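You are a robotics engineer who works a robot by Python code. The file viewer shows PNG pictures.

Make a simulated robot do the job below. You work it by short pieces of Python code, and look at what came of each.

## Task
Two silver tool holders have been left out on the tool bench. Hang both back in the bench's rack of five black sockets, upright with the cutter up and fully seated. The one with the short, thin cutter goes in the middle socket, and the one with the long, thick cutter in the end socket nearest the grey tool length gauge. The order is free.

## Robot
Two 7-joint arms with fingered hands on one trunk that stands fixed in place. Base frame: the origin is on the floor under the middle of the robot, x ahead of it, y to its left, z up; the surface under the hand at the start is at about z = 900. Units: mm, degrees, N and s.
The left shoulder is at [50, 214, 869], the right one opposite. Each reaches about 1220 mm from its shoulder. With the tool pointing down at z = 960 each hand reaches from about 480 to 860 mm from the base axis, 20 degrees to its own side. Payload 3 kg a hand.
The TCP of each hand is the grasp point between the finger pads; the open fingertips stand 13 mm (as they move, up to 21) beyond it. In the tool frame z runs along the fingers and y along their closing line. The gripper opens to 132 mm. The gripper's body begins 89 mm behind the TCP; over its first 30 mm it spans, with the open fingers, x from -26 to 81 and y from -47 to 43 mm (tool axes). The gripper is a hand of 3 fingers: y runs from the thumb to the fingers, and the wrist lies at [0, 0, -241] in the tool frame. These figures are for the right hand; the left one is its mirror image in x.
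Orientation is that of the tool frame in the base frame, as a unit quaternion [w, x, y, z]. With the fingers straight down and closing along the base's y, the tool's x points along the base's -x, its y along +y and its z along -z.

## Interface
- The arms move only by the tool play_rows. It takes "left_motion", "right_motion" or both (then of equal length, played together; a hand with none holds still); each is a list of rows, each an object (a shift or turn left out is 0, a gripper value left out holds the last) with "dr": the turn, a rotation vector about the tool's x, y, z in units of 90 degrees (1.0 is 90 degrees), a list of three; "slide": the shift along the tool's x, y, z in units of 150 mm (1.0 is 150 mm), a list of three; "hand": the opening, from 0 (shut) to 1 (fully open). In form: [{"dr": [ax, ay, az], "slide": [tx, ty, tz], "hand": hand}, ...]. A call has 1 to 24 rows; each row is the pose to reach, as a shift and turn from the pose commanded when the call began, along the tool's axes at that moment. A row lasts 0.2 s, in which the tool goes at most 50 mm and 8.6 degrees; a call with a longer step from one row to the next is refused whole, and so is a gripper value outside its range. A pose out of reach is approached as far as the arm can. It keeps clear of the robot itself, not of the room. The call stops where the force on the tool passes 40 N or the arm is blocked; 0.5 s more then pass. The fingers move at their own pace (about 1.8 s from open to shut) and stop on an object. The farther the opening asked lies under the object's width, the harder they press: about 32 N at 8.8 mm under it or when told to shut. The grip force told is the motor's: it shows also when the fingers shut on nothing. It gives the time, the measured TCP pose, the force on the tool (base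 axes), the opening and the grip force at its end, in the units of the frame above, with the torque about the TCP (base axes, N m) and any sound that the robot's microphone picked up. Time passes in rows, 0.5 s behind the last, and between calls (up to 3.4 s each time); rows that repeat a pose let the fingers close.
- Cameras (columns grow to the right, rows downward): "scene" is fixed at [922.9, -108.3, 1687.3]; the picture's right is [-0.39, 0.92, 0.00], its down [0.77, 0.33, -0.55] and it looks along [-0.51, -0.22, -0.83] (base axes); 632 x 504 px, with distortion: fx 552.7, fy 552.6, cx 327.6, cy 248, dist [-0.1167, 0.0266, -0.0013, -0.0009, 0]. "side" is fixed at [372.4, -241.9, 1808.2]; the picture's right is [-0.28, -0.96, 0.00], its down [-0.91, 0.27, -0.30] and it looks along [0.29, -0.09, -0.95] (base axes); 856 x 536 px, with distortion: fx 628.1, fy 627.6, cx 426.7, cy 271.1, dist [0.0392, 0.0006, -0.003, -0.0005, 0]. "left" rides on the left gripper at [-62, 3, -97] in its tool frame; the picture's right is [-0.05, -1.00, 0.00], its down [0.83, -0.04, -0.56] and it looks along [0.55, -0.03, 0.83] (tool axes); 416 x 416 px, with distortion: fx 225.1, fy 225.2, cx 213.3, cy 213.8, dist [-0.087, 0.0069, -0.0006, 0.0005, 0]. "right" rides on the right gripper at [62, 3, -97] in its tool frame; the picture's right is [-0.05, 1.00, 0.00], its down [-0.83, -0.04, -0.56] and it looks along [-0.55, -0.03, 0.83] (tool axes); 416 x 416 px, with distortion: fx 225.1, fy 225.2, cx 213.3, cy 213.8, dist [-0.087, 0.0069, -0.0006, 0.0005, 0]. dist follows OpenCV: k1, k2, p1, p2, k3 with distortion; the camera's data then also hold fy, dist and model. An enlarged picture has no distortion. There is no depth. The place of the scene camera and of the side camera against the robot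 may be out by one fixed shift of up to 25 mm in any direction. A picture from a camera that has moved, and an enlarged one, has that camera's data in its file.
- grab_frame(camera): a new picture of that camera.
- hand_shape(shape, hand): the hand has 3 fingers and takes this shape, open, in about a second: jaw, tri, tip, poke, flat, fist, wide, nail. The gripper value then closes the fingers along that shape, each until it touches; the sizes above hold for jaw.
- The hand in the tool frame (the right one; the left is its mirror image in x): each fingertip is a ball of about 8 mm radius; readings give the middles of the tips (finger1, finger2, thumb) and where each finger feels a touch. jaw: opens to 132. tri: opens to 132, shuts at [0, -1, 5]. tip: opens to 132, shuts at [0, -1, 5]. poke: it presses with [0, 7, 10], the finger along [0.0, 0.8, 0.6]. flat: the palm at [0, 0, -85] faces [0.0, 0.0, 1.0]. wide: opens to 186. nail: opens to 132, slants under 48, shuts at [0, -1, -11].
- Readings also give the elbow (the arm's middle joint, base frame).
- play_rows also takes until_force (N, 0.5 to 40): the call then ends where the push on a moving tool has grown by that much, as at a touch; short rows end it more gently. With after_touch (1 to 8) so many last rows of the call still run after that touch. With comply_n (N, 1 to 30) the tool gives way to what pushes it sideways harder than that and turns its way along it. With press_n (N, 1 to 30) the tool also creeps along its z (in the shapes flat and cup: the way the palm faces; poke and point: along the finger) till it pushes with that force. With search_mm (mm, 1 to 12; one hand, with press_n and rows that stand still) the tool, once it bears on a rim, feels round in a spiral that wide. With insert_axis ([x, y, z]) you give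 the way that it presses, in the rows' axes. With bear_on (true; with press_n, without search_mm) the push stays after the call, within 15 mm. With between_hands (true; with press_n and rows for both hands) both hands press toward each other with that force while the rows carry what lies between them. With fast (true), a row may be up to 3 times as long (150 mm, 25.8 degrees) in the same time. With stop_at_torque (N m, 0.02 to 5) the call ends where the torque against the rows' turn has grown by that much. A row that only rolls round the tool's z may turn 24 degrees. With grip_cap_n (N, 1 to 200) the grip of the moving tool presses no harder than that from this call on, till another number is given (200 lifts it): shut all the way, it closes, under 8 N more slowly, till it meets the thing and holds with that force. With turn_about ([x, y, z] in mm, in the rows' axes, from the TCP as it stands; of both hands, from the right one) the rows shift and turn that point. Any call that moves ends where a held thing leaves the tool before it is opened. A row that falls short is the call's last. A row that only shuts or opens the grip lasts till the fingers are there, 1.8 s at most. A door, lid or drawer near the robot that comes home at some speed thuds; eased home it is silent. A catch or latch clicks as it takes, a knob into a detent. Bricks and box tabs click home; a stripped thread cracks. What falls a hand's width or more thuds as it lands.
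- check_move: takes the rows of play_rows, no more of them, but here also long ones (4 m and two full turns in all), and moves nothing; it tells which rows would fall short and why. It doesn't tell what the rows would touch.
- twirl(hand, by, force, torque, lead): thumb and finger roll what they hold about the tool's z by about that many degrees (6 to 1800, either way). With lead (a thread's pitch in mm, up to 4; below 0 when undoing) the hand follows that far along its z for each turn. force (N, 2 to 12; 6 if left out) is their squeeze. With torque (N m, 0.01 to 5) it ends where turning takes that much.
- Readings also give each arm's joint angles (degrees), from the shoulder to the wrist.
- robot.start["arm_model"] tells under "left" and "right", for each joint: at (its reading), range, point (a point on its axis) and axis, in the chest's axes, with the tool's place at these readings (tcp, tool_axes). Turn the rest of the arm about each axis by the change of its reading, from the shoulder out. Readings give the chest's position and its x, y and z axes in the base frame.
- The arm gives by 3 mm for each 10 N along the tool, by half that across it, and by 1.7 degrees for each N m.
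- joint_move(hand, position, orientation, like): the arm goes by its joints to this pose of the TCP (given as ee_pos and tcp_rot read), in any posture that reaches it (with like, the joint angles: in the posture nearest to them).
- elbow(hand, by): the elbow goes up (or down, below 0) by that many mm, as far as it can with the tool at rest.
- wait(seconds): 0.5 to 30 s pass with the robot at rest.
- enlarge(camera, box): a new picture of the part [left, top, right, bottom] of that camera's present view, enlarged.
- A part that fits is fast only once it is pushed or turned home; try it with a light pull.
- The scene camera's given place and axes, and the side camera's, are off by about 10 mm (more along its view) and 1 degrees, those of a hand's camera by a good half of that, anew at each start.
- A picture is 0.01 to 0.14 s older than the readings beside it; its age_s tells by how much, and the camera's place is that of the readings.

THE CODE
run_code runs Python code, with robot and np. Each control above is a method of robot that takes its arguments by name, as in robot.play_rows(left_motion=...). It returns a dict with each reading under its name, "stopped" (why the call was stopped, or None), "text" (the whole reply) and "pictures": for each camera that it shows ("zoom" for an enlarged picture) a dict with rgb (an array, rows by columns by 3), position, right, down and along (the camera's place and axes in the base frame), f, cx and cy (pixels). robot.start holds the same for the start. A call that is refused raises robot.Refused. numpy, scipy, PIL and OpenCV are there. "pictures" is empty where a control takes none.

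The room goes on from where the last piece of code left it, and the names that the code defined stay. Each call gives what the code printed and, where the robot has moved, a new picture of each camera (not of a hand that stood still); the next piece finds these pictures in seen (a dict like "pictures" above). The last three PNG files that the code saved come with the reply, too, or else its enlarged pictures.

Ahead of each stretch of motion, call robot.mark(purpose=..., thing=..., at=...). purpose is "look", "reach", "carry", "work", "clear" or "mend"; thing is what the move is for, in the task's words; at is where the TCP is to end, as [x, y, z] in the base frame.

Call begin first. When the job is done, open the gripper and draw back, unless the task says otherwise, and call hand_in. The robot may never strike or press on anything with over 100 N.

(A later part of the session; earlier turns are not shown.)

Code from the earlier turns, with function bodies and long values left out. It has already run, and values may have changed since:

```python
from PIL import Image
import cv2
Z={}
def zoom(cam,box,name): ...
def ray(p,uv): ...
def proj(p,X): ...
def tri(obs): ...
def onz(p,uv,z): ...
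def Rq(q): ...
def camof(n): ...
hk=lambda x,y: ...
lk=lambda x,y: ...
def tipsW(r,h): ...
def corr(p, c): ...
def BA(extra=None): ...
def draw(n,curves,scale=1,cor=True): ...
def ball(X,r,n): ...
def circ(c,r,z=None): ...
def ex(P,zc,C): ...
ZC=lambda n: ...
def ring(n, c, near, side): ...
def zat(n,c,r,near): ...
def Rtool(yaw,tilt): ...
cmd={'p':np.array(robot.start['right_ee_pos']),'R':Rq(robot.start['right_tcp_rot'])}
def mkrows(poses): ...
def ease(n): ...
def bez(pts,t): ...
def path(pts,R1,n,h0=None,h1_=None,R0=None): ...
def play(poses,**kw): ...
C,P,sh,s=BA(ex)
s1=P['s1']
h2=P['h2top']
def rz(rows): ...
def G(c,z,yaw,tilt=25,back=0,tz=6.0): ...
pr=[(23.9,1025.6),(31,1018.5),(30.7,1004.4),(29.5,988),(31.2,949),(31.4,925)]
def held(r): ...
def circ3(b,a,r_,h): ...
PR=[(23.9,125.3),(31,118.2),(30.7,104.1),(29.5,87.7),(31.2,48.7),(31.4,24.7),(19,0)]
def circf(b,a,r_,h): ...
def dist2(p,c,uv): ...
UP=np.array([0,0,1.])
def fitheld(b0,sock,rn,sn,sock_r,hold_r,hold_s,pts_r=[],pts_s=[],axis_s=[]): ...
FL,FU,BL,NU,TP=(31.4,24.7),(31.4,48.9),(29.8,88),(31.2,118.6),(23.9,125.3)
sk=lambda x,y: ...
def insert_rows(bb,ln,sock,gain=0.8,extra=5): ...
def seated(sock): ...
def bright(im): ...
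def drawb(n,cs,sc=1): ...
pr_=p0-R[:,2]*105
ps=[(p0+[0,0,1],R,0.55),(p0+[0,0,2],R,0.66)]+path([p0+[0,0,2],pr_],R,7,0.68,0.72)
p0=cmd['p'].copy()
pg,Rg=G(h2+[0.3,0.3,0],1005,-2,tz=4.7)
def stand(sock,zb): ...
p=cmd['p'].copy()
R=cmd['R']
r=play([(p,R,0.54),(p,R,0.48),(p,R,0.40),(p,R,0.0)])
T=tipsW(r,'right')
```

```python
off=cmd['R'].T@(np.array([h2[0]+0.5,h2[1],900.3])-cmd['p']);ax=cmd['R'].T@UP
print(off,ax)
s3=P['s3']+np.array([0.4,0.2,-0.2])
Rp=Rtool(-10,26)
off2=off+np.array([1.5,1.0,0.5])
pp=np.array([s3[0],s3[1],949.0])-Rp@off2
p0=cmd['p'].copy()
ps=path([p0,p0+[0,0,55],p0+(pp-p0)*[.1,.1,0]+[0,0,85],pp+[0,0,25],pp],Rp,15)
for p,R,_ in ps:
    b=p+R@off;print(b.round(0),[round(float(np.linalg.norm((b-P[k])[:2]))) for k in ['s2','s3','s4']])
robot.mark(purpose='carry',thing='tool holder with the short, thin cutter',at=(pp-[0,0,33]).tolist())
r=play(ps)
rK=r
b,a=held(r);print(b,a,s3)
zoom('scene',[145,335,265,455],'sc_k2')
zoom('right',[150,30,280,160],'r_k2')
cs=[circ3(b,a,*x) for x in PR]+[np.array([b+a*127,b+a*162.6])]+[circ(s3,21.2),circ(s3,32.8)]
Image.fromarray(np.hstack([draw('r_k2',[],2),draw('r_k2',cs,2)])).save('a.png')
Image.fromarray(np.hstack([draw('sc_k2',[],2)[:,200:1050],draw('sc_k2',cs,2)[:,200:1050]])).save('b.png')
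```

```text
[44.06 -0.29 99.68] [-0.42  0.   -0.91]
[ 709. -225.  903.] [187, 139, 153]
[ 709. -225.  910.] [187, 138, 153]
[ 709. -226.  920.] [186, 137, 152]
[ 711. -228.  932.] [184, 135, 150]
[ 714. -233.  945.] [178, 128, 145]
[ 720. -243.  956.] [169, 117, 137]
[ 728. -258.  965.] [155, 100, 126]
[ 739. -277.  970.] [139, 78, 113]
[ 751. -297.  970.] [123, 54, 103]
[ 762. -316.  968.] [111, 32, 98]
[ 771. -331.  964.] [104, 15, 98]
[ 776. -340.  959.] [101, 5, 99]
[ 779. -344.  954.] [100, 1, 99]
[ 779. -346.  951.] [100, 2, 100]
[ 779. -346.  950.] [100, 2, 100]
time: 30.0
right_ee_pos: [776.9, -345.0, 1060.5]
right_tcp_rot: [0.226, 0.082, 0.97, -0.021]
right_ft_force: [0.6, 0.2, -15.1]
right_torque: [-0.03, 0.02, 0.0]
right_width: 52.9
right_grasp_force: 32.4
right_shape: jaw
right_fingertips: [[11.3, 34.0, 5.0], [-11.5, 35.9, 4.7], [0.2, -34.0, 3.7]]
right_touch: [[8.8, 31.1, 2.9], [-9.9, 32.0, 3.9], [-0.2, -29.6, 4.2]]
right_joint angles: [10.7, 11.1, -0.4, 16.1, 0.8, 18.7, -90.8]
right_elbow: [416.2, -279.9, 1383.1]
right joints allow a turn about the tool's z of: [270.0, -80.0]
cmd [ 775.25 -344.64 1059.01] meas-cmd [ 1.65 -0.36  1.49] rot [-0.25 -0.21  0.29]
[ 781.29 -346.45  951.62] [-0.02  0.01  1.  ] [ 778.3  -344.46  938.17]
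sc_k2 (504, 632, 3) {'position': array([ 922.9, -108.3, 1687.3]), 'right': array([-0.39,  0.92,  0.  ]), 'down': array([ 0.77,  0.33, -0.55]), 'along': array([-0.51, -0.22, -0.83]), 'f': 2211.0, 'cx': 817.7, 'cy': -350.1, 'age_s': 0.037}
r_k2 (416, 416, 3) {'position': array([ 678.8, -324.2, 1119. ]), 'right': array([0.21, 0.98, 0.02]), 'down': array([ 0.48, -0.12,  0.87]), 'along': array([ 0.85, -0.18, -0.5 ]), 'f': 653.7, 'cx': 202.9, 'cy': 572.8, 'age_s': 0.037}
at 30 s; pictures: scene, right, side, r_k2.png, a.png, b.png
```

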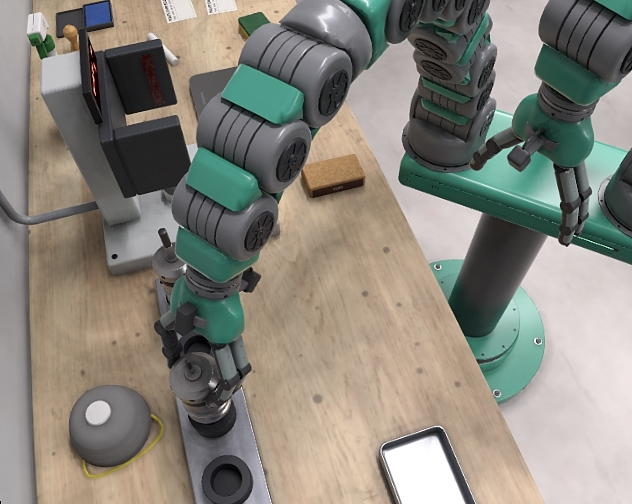

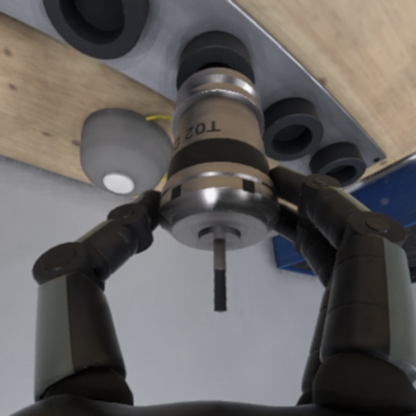

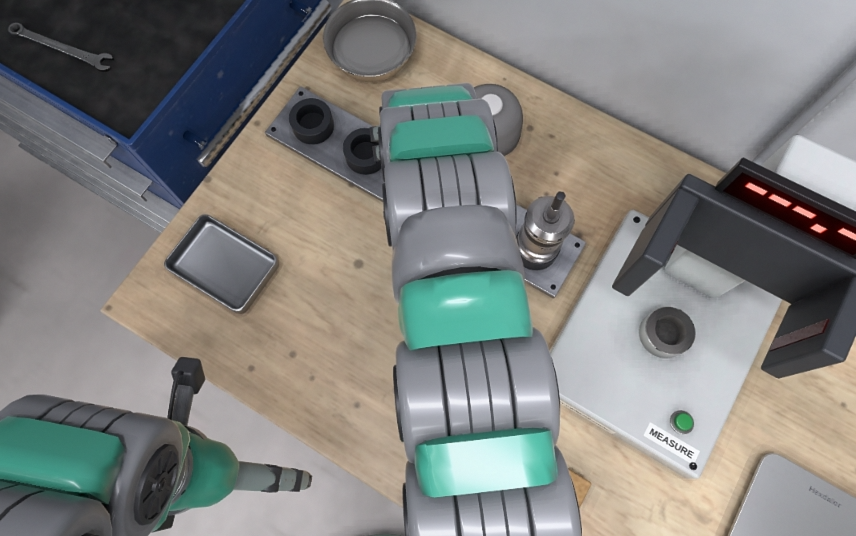

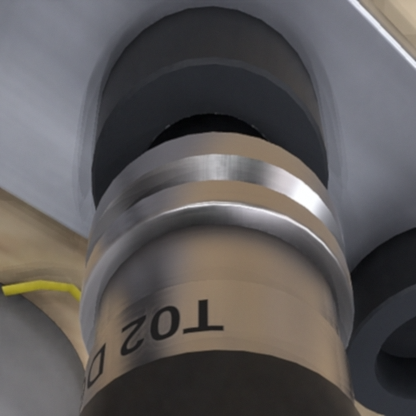

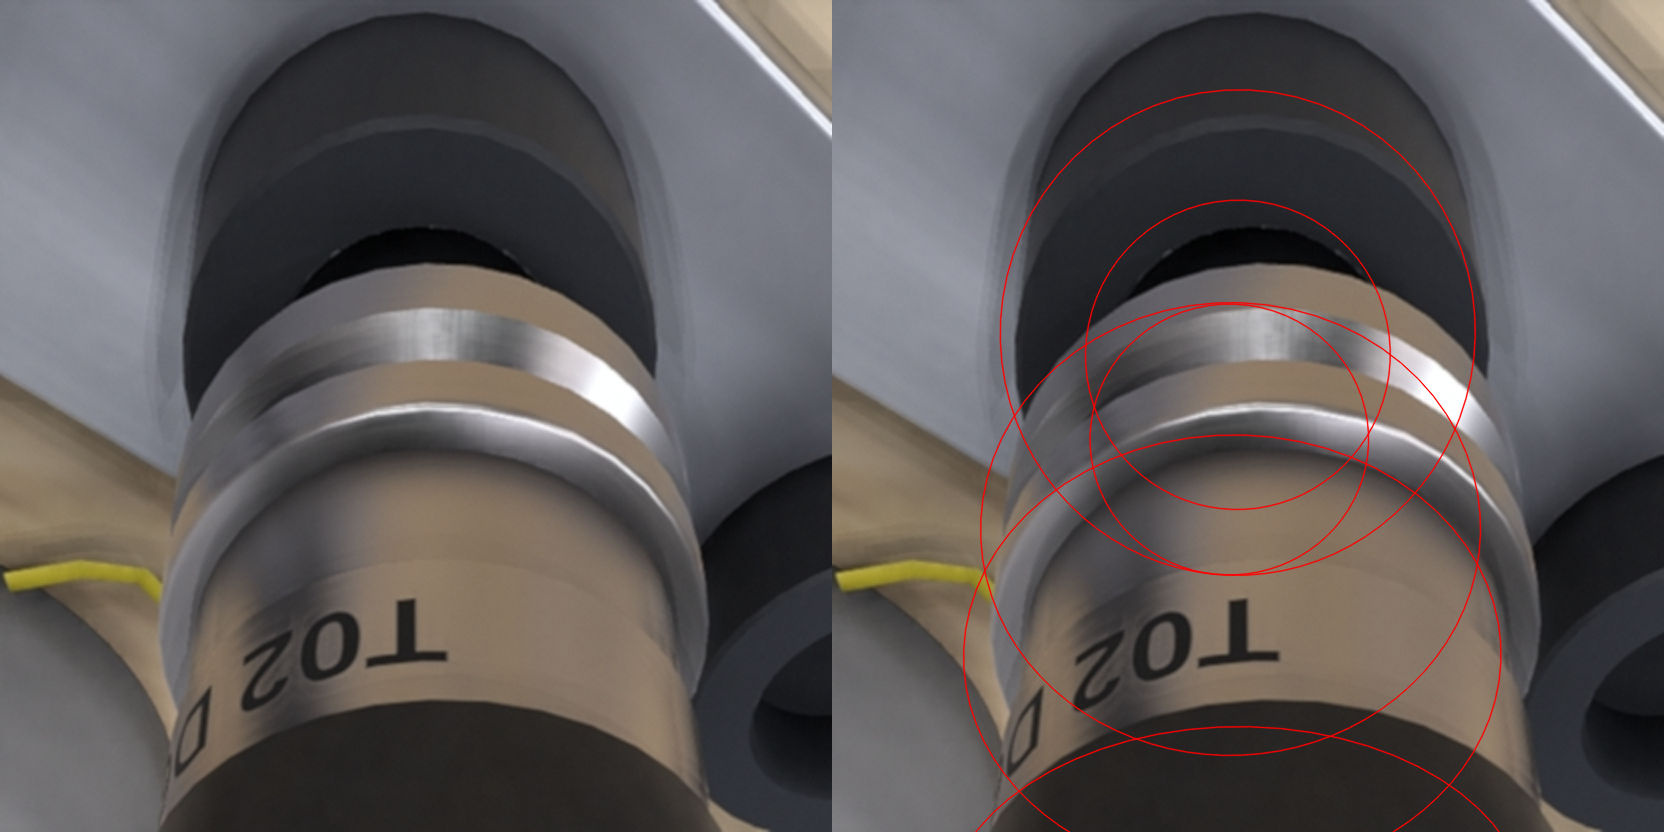

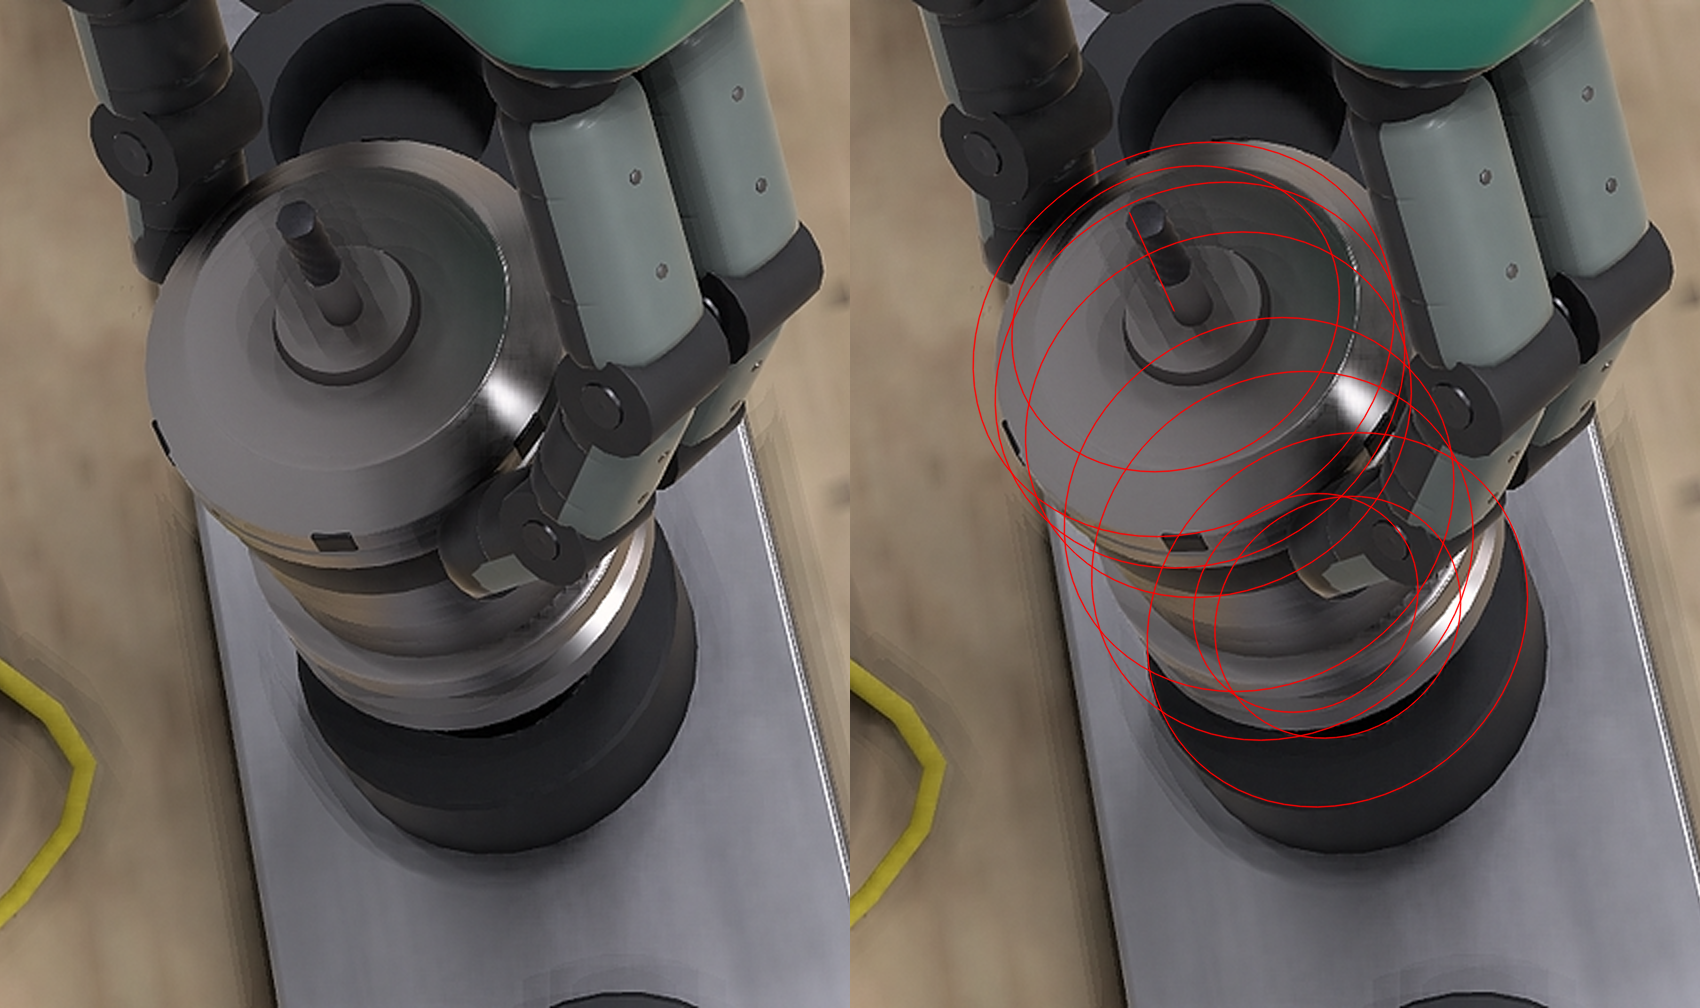

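```python
bb,ln=fitheld(np.array([s3[0],s3[1],950.]),s3,'r_k2','sc_k2',
 [(21.2,hk(422,227)),(21.2,hk(297,299)),(21.2,hk(537,283)),(32.8,hk(422,115)),(32.8,hk(184,360)),(32.8,hk(657,345))],
 [(FL,hk(430,263)),(FL,hk(192,418)),(FL,hk(655,384)),(FU,hk(432,402)),(FU,hk(160,630)),(FU,hk(709,615)),(BL,hk(438,700))],
 [(FL,sk(455,731)),(FL,sk(654,530)),(FL,sk(582,678)),(FU,sk(430,682)),(NU,sk(147,365)),(NU,sk(385,140)),(NU,sk(340,535)),(TP,sk(509,295)),(TP,sk(325,471))],
 pts_s=[(127.6,sk(343,310)),(162.6,sk(298,218))])
```

```text
res [-0.2 -2.  -1.2  1.5 -0.1 -0.2  0.8  0.9 -0.2 -0.9 -0.4  0.5  0.   0.9
 -0.4  0.7 -0.8 -0.2 -0.4 -0.6 -0.3 -0.5  1.1 -0.  -0.9 -0.4 -0.9 -1.3
  0.2  0.7 -0.5  0.1 -0.5  0.4 -0.5  0.1 -0.2]
bottom [ 776.16 -343.    947.93] -sock [-2.14  1.46  9.76] lean/100 [ 0.24 -0.68] cam [-1.33 -1.99  0.23  0.36 -0.27  0.04]
at 30 s; pictures: none, as the robot has not moved
```

```python
ps=insert_rows(bb,ln,s3,gain=0.7,extra=2.0)
ps=ps[:-1]+[(0.35*ps[-2][0]+0.65*ps[-1][0],ps[-1][1],None),ps[-1]]
print([p[0].round(1).tolist() for p in ps])
r=play(ps,until_force=24)
rL=r
zoom('scene',[145,335,265,455],'sc_l')
zoom('right',[150,30,280,160],'r_l')
def stand(sock,zb,L=190.7):
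    b=np.array([sock[0],sock[1],zb])
    return [circ3(b,UP,*x) for x in [FL,FU,NU,TP]]+[circ(sock,32.8),np.array([b+UP*127.3,b+UP*L])]
Image.fromarray(np.hstack([draw('sc_l',[],2)[:,200:1050],draw('sc_l',stand(s3,916,162.6),2)[:,200:1050]])).save('b.png')
Image.fromarray(np.hstack([draw('r_g3',[],2),draw('r_l',[],2)])).save('a.png')
```

```text
[[775.9, -345.0, 1057.0], [776.7, -345.3, 1054.0], [777.0, -345.4, 1051.3], [777.0, -345.4, 1047.3], [777.0, -345.4, 1044.2], [777.0, -345.4, 1041.1], [777.0, -345.4, 1038.0], [777.0, -345.4, 1034.9], [777.0, -345.4, 1031.8], [777.0, -345.4, 1028.7], [777.0, -345.4, 1025.6], [777.0, -345.4, 1023.6], [777.0, -345.4, 1022.6]]
time: 32.8
right_ee_pos: [777.7, -343.9, 1028.4]
right_tcp_rot: [0.228, 0.083, 0.97, -0.022]
right_ft_force: [-1.6, 1.9, -2.6]
right_torque: [-0.06, 0.06, 0.0]
right_width: 52.7
right_grasp_force: 31.9
right_shape: jaw
right_fingertips: [[11.3, 34.0, 5.0], [-11.5, 35.9, 4.7], [0.2, -34.0, 3.7]]
right_touch: [[9.2, 31.1, 4.0], [-10.0, 32.1, 4.2], [-0.2, -29.0, 2.8]]
right_joint angles: [10.6, 11.3, -0.3, 17.2, 0.6, 16.9, -90.7]
right_elbow: [421.8, -279.4, 1368.5]
right joints allow a turn about the tool's z of: [270.0, -90.0]
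cmd [ 776.99 -345.43 1022.55] meas-cmd [0.71 1.53 5.85] rot [-0.08 -0.33  0.16]
sc_l (504, 632, 3) {'position': array([ 922.9, -108.3, 1687.3]), 'right': array([-0.39,  0.92,  0.  ]), 'down': array([ 0.77,  0.33, -0.55]), 'along': array([-0.51, -0.22, -0.83]), 'f': 2211.0, 'cx': 817.7, 'cy': -350.1, 'age_s': 0.019}
r_l (416, 416, 3) {'position': array([ 681.3, -324.8, 1087.6]), 'right': array([0.22, 0.98, 0.02]), 'down': array([ 0.48, -0.12,  0.87]), 'along': array([ 0.85, -0.18, -0.5 ]), 'f': 653.7, 'cx': 202.9, 'cy': 572.8, 'age_s': 0.018}
at 33 s; pictures: scene, right, side, r_l.png, b.png, a.png
```

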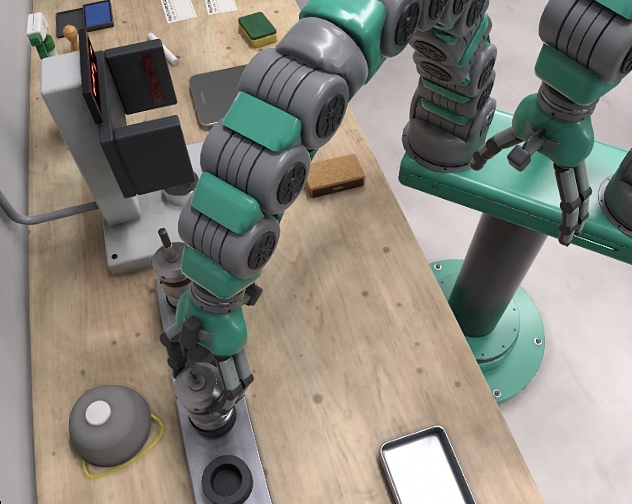

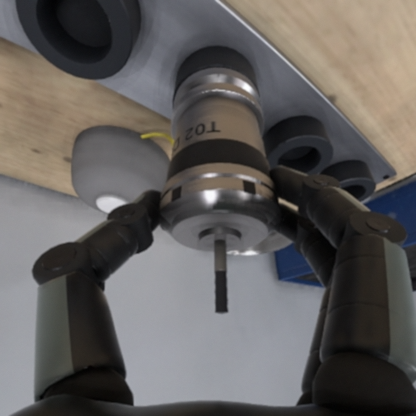

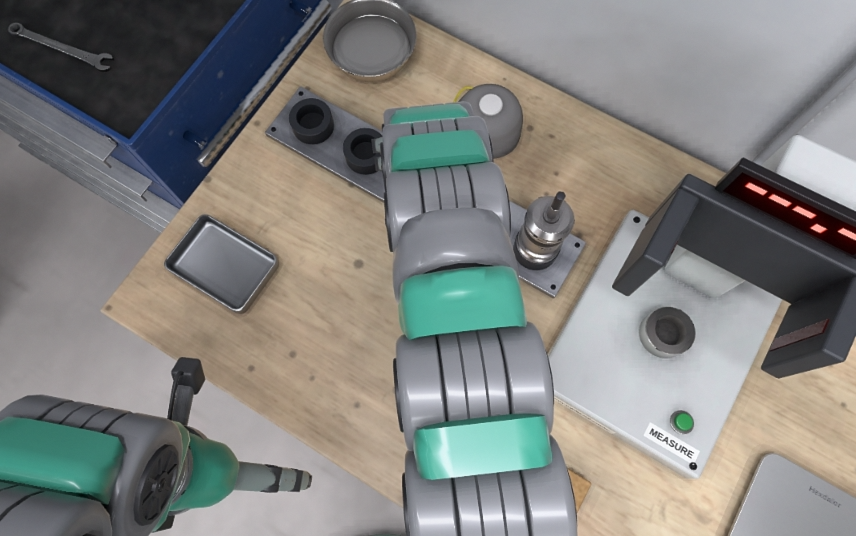

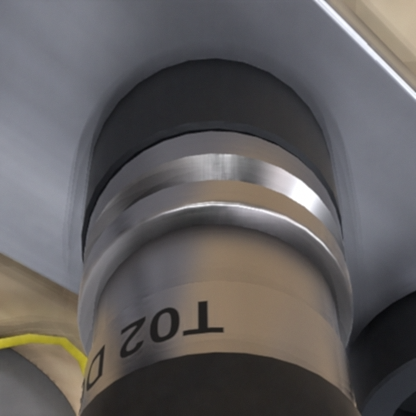

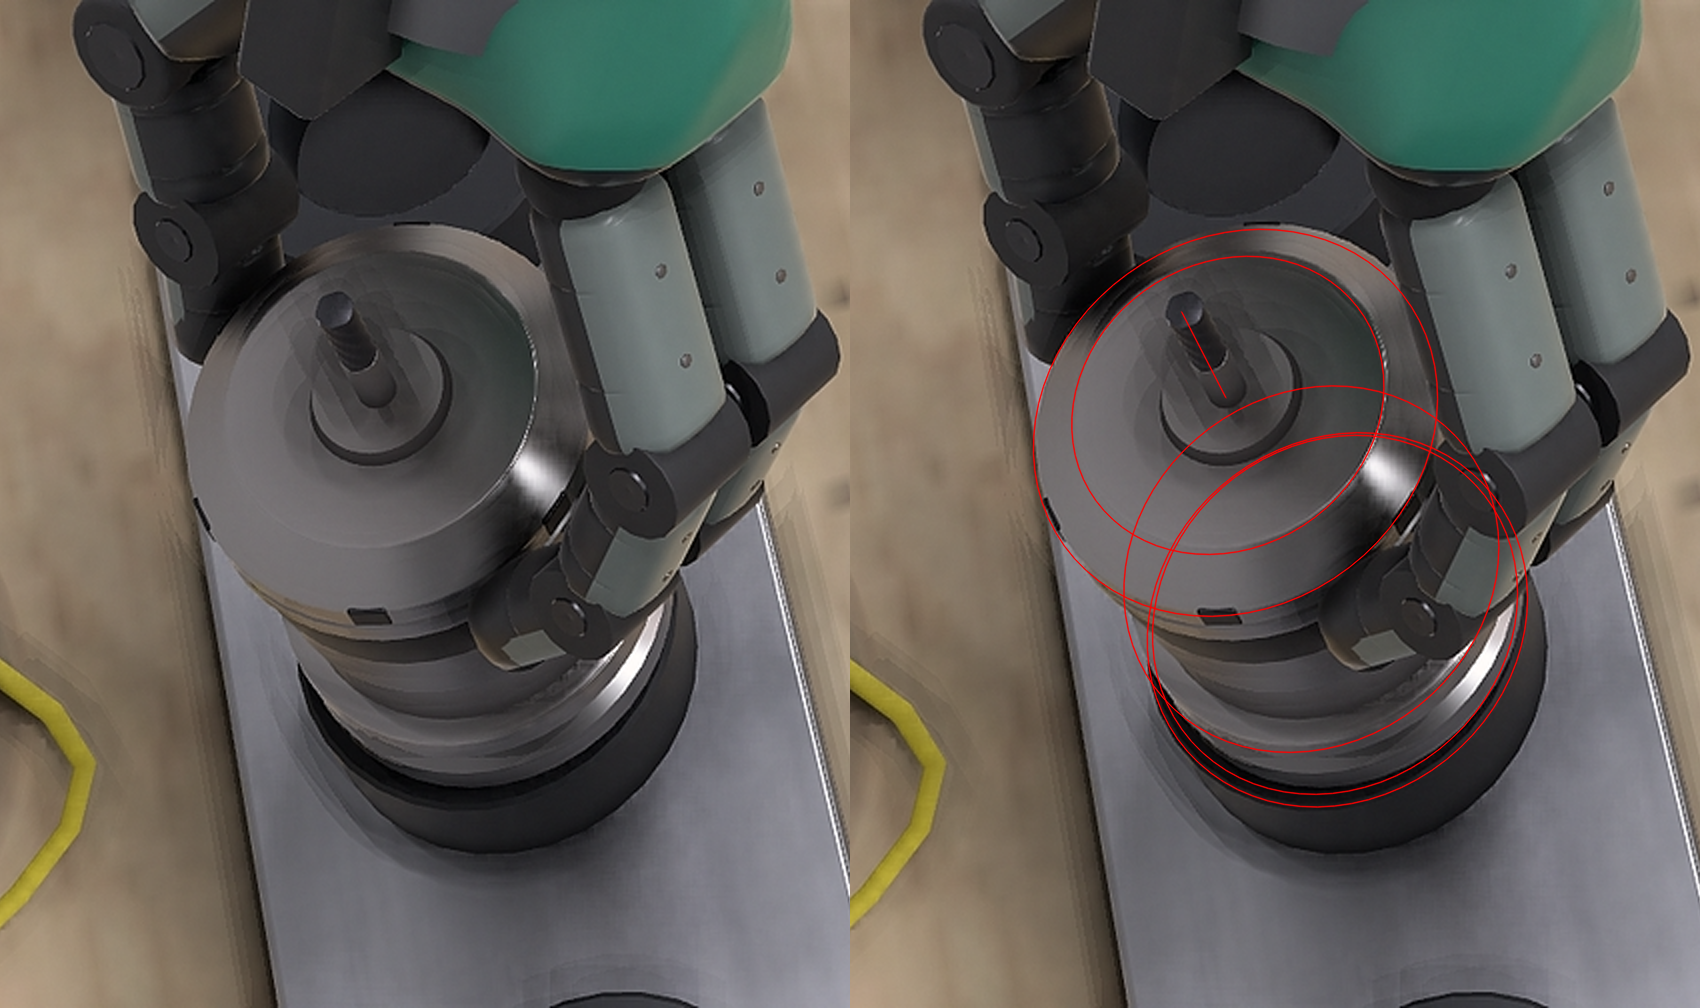

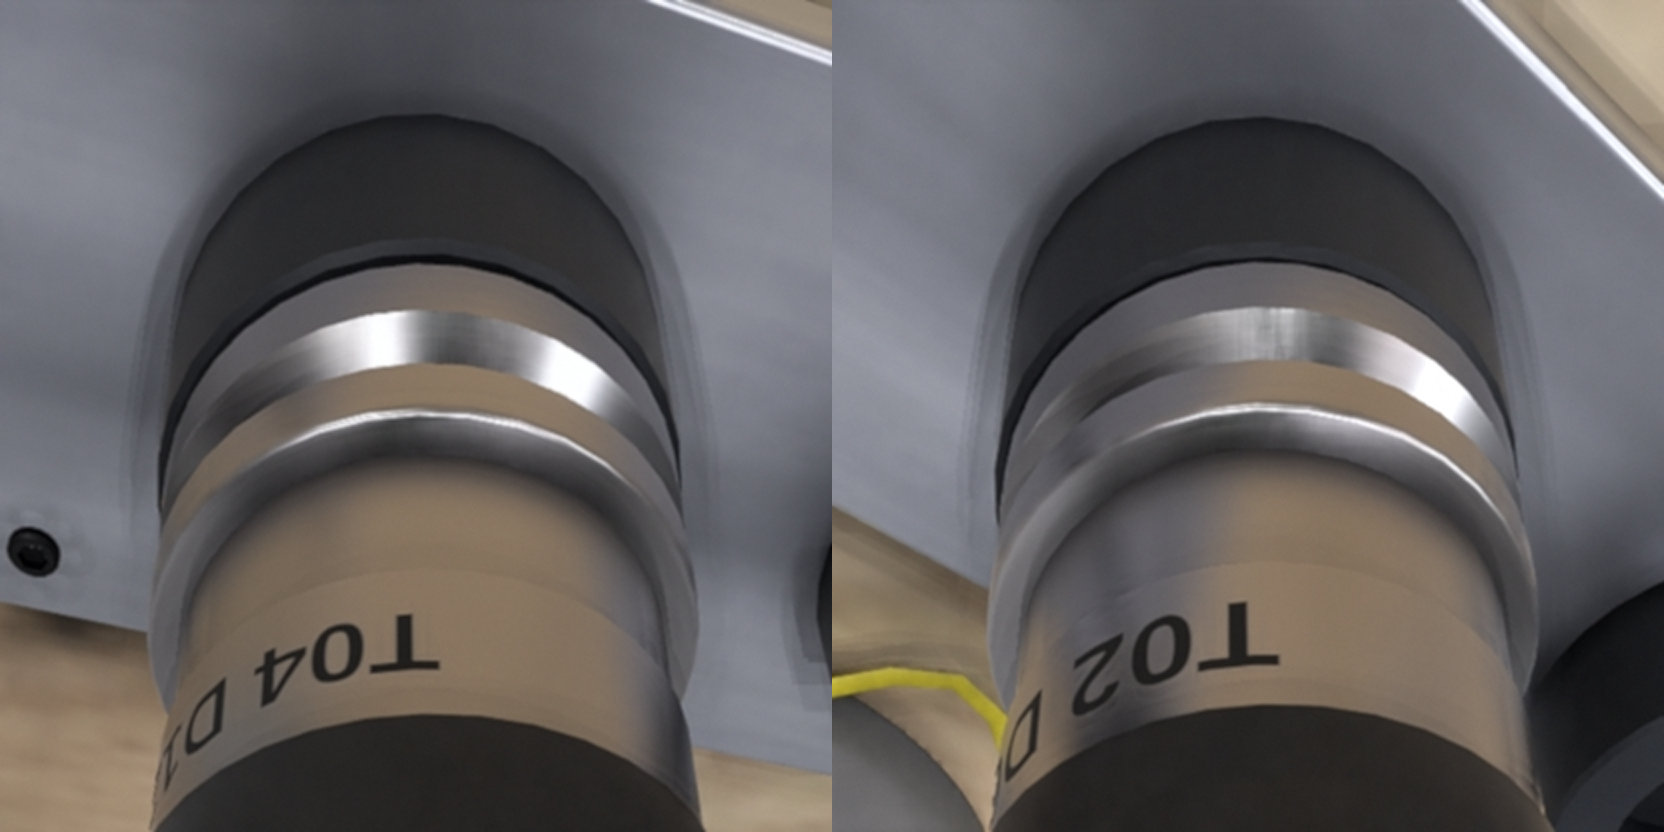

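```python
p0,R=cmd['p'].copy(),cmd['R'].copy()
pe=np.array([640.,-300,1185])
robot.mark(purpose='clear',thing='tool holder with the short, thin cutter',at=pe.tolist())
ps=[(p0+[0,0,1],R,0.55),(p0+[0,0,2],R,0.66)]+path([p0+[0,0,2],p0-R[:,2]*120,pe],R,11,0.68,1.0)
r=play(ps)
zoom('scene',[145,335,265,455],'sc_m');zoom('side',[370,105,600,285],'sd_m')
Image.fromarray(np.hstack([draw('sc_m',[],2)[:,200:1050],draw('sc_m',stand(s3,916,162.6),2)[:,200:1050]])).save('b.png')
Image.fromarray(draw('sd_m',stand(s3,916,162.6)+stand(s1,916),2)).save('a.png')
g=robot.grab_frame(camera='scene')['pictures']['scene']['rgb']
d=np.abs(cv2.GaussianBlur(g,(5,5),0).astype(int)-cv2.GaussianBlur(robot.start['pictures']['scene']['rgb'],(5,5),0).astype(int)).max(2)
Image.fromarray(np.clip(d*3,0,255).astype(np.uint8)).save('d.png')
```

```text
time: 37.9
right_ee_pos: [639.3, -299.8, 1185.9]
right_tcp_rot: [0.229, 0.082, 0.97, -0.024]
right_ft_force: [-0.9, -0.7, -0.4]
right_torque: [0.02, -0.01, 0.03]
right_width: 131.0
right_grasp_force: 0.1
right_shape: jaw
right_fingertips: [[12.2, 74.7, 4.6], [-11.5, 73.8, 5.1], [-0.2, -74.7, 4.1]]
right_joint angles: [8.6, 3.4, -0.7, 19.4, 0.3, 21.9, -88.4]
right_elbow: [265.4, -238.9, 1471.7]
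right joints allow a turn about the tool's z of: [280.0, -100.0]
cmd [ 640. -300. 1185.] meas-cmd [-0.7  0.2  0.9] rot [-0.34 -0.42  0.22]
sc_m (504, 632, 3) {'position': array([ 922.9, -108.3, 1687.3]), 'right': array([-0.39,  0.92,  0.  ]), 'down': array([ 0.77,  0.33, -0.55]), 'along': array([-0.51, -0.22, -0.83]), 'f': 2211.0, 'cx': 817.7, 'cy': -350.1, 'age_s': 0.026}
sd_m (537, 856, 3) {'position': array([ 372.4, -241.9, 1808.2]), 'right': array([-0.28, -0.96,  0.  ]), 'down': array([-0.91,  0.27, -0.3 ]), 'along': array([ 0.29, -0.09, -0.95]), 'f': 1879.8, 'cx': 254.0, 'cy': 494.6, 'age_s': 0.046}
at 38 s; pictures: scene, right, side, b.png, a.png, d.png
```

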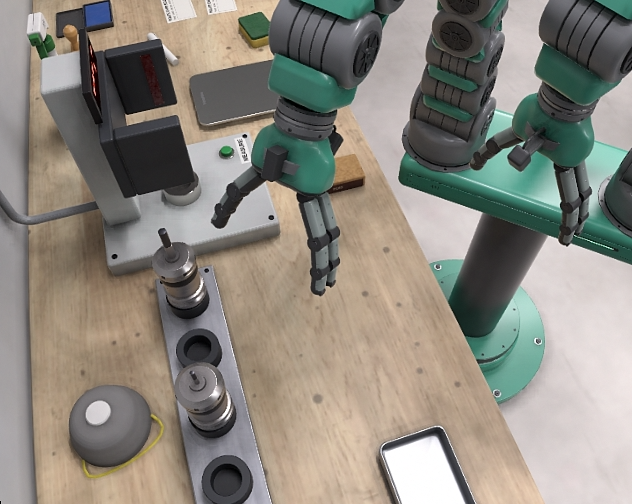

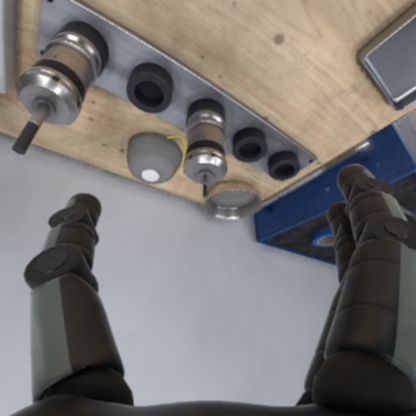

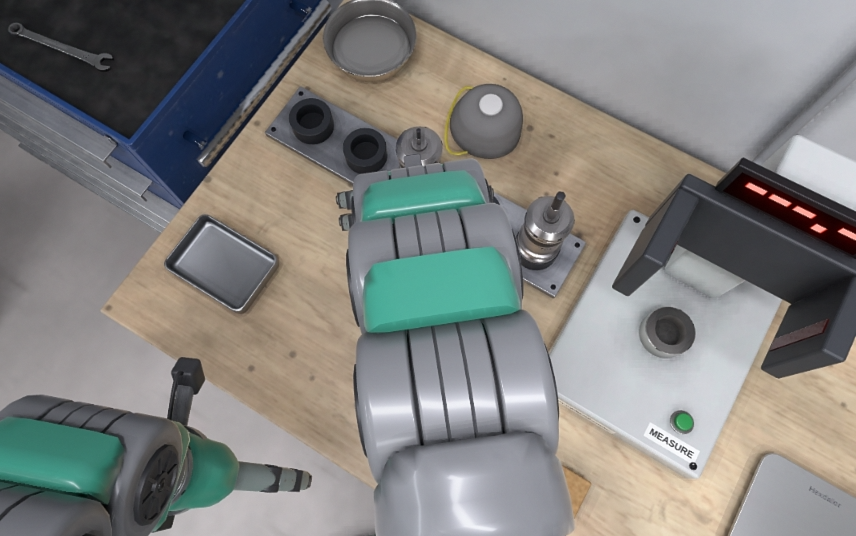

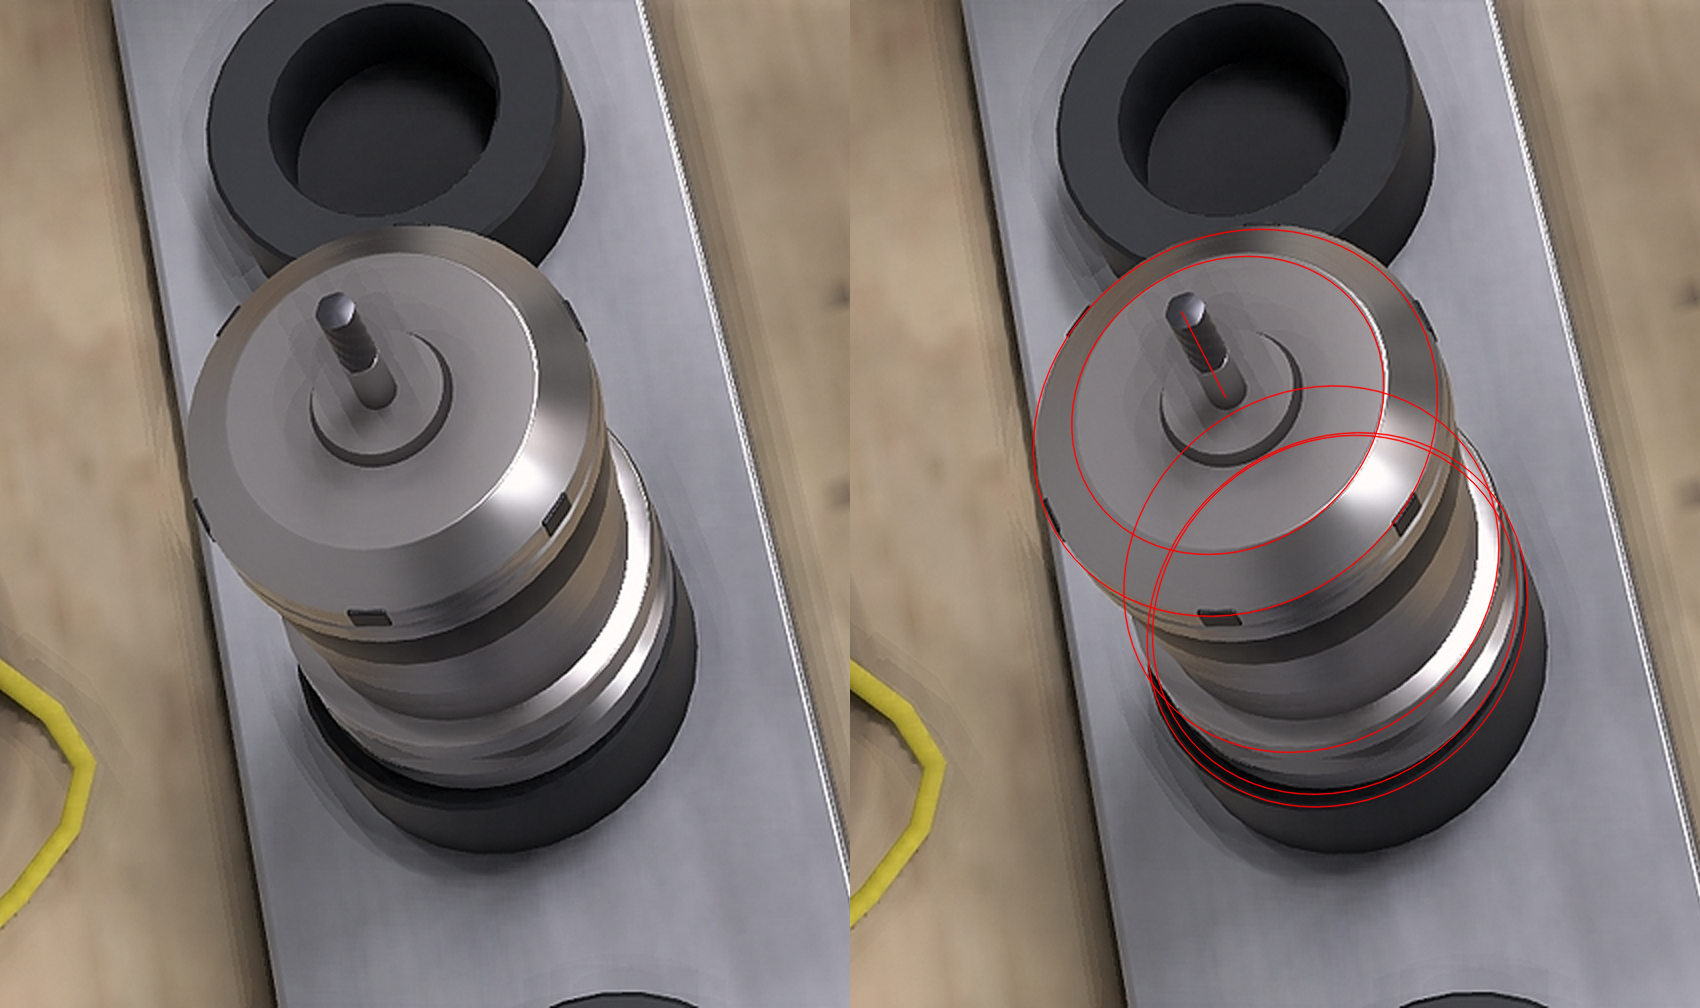

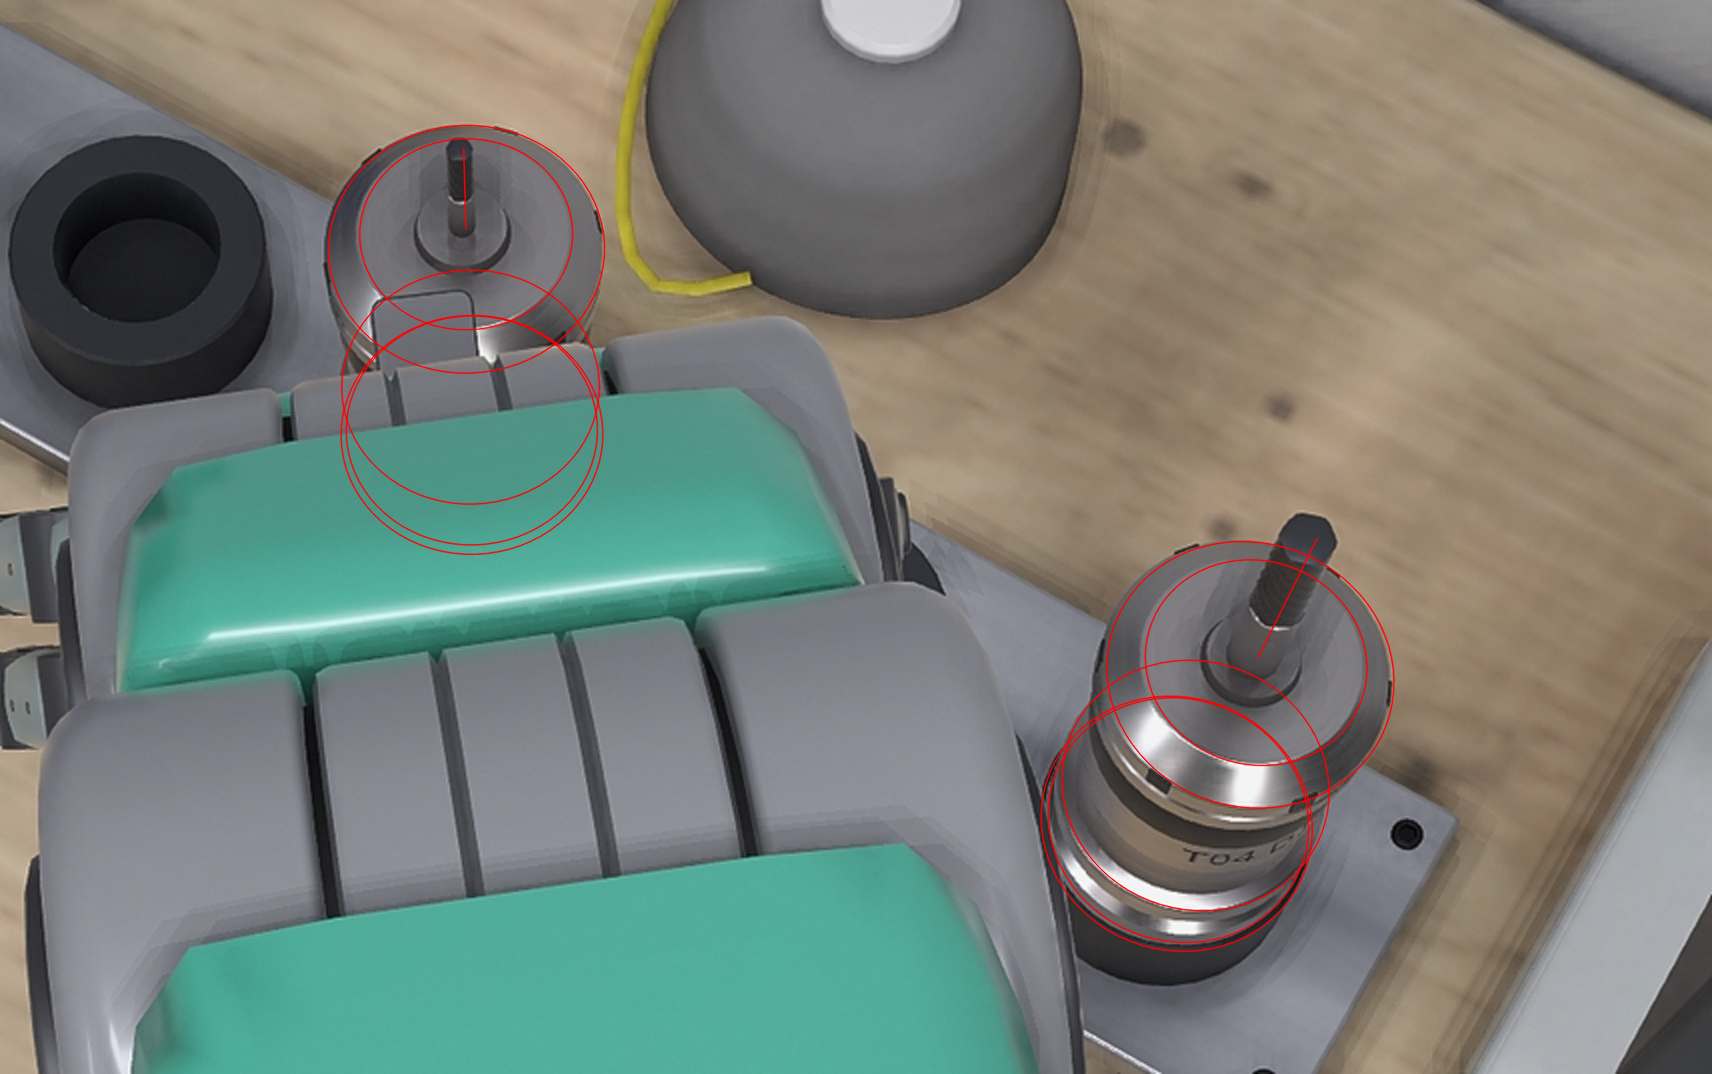

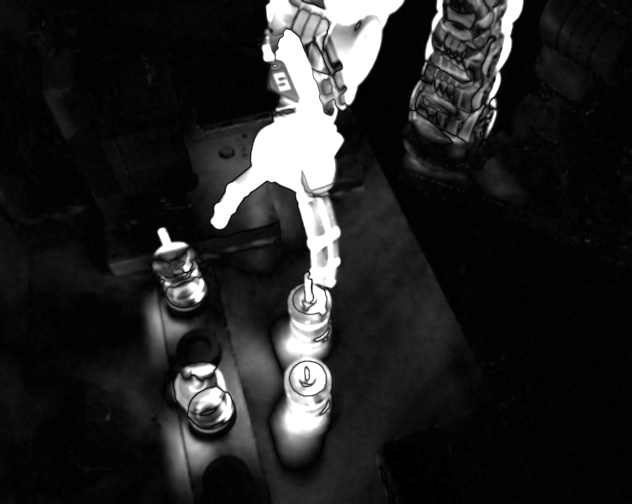

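Request:
hand_in()

```text
Handed in.
```

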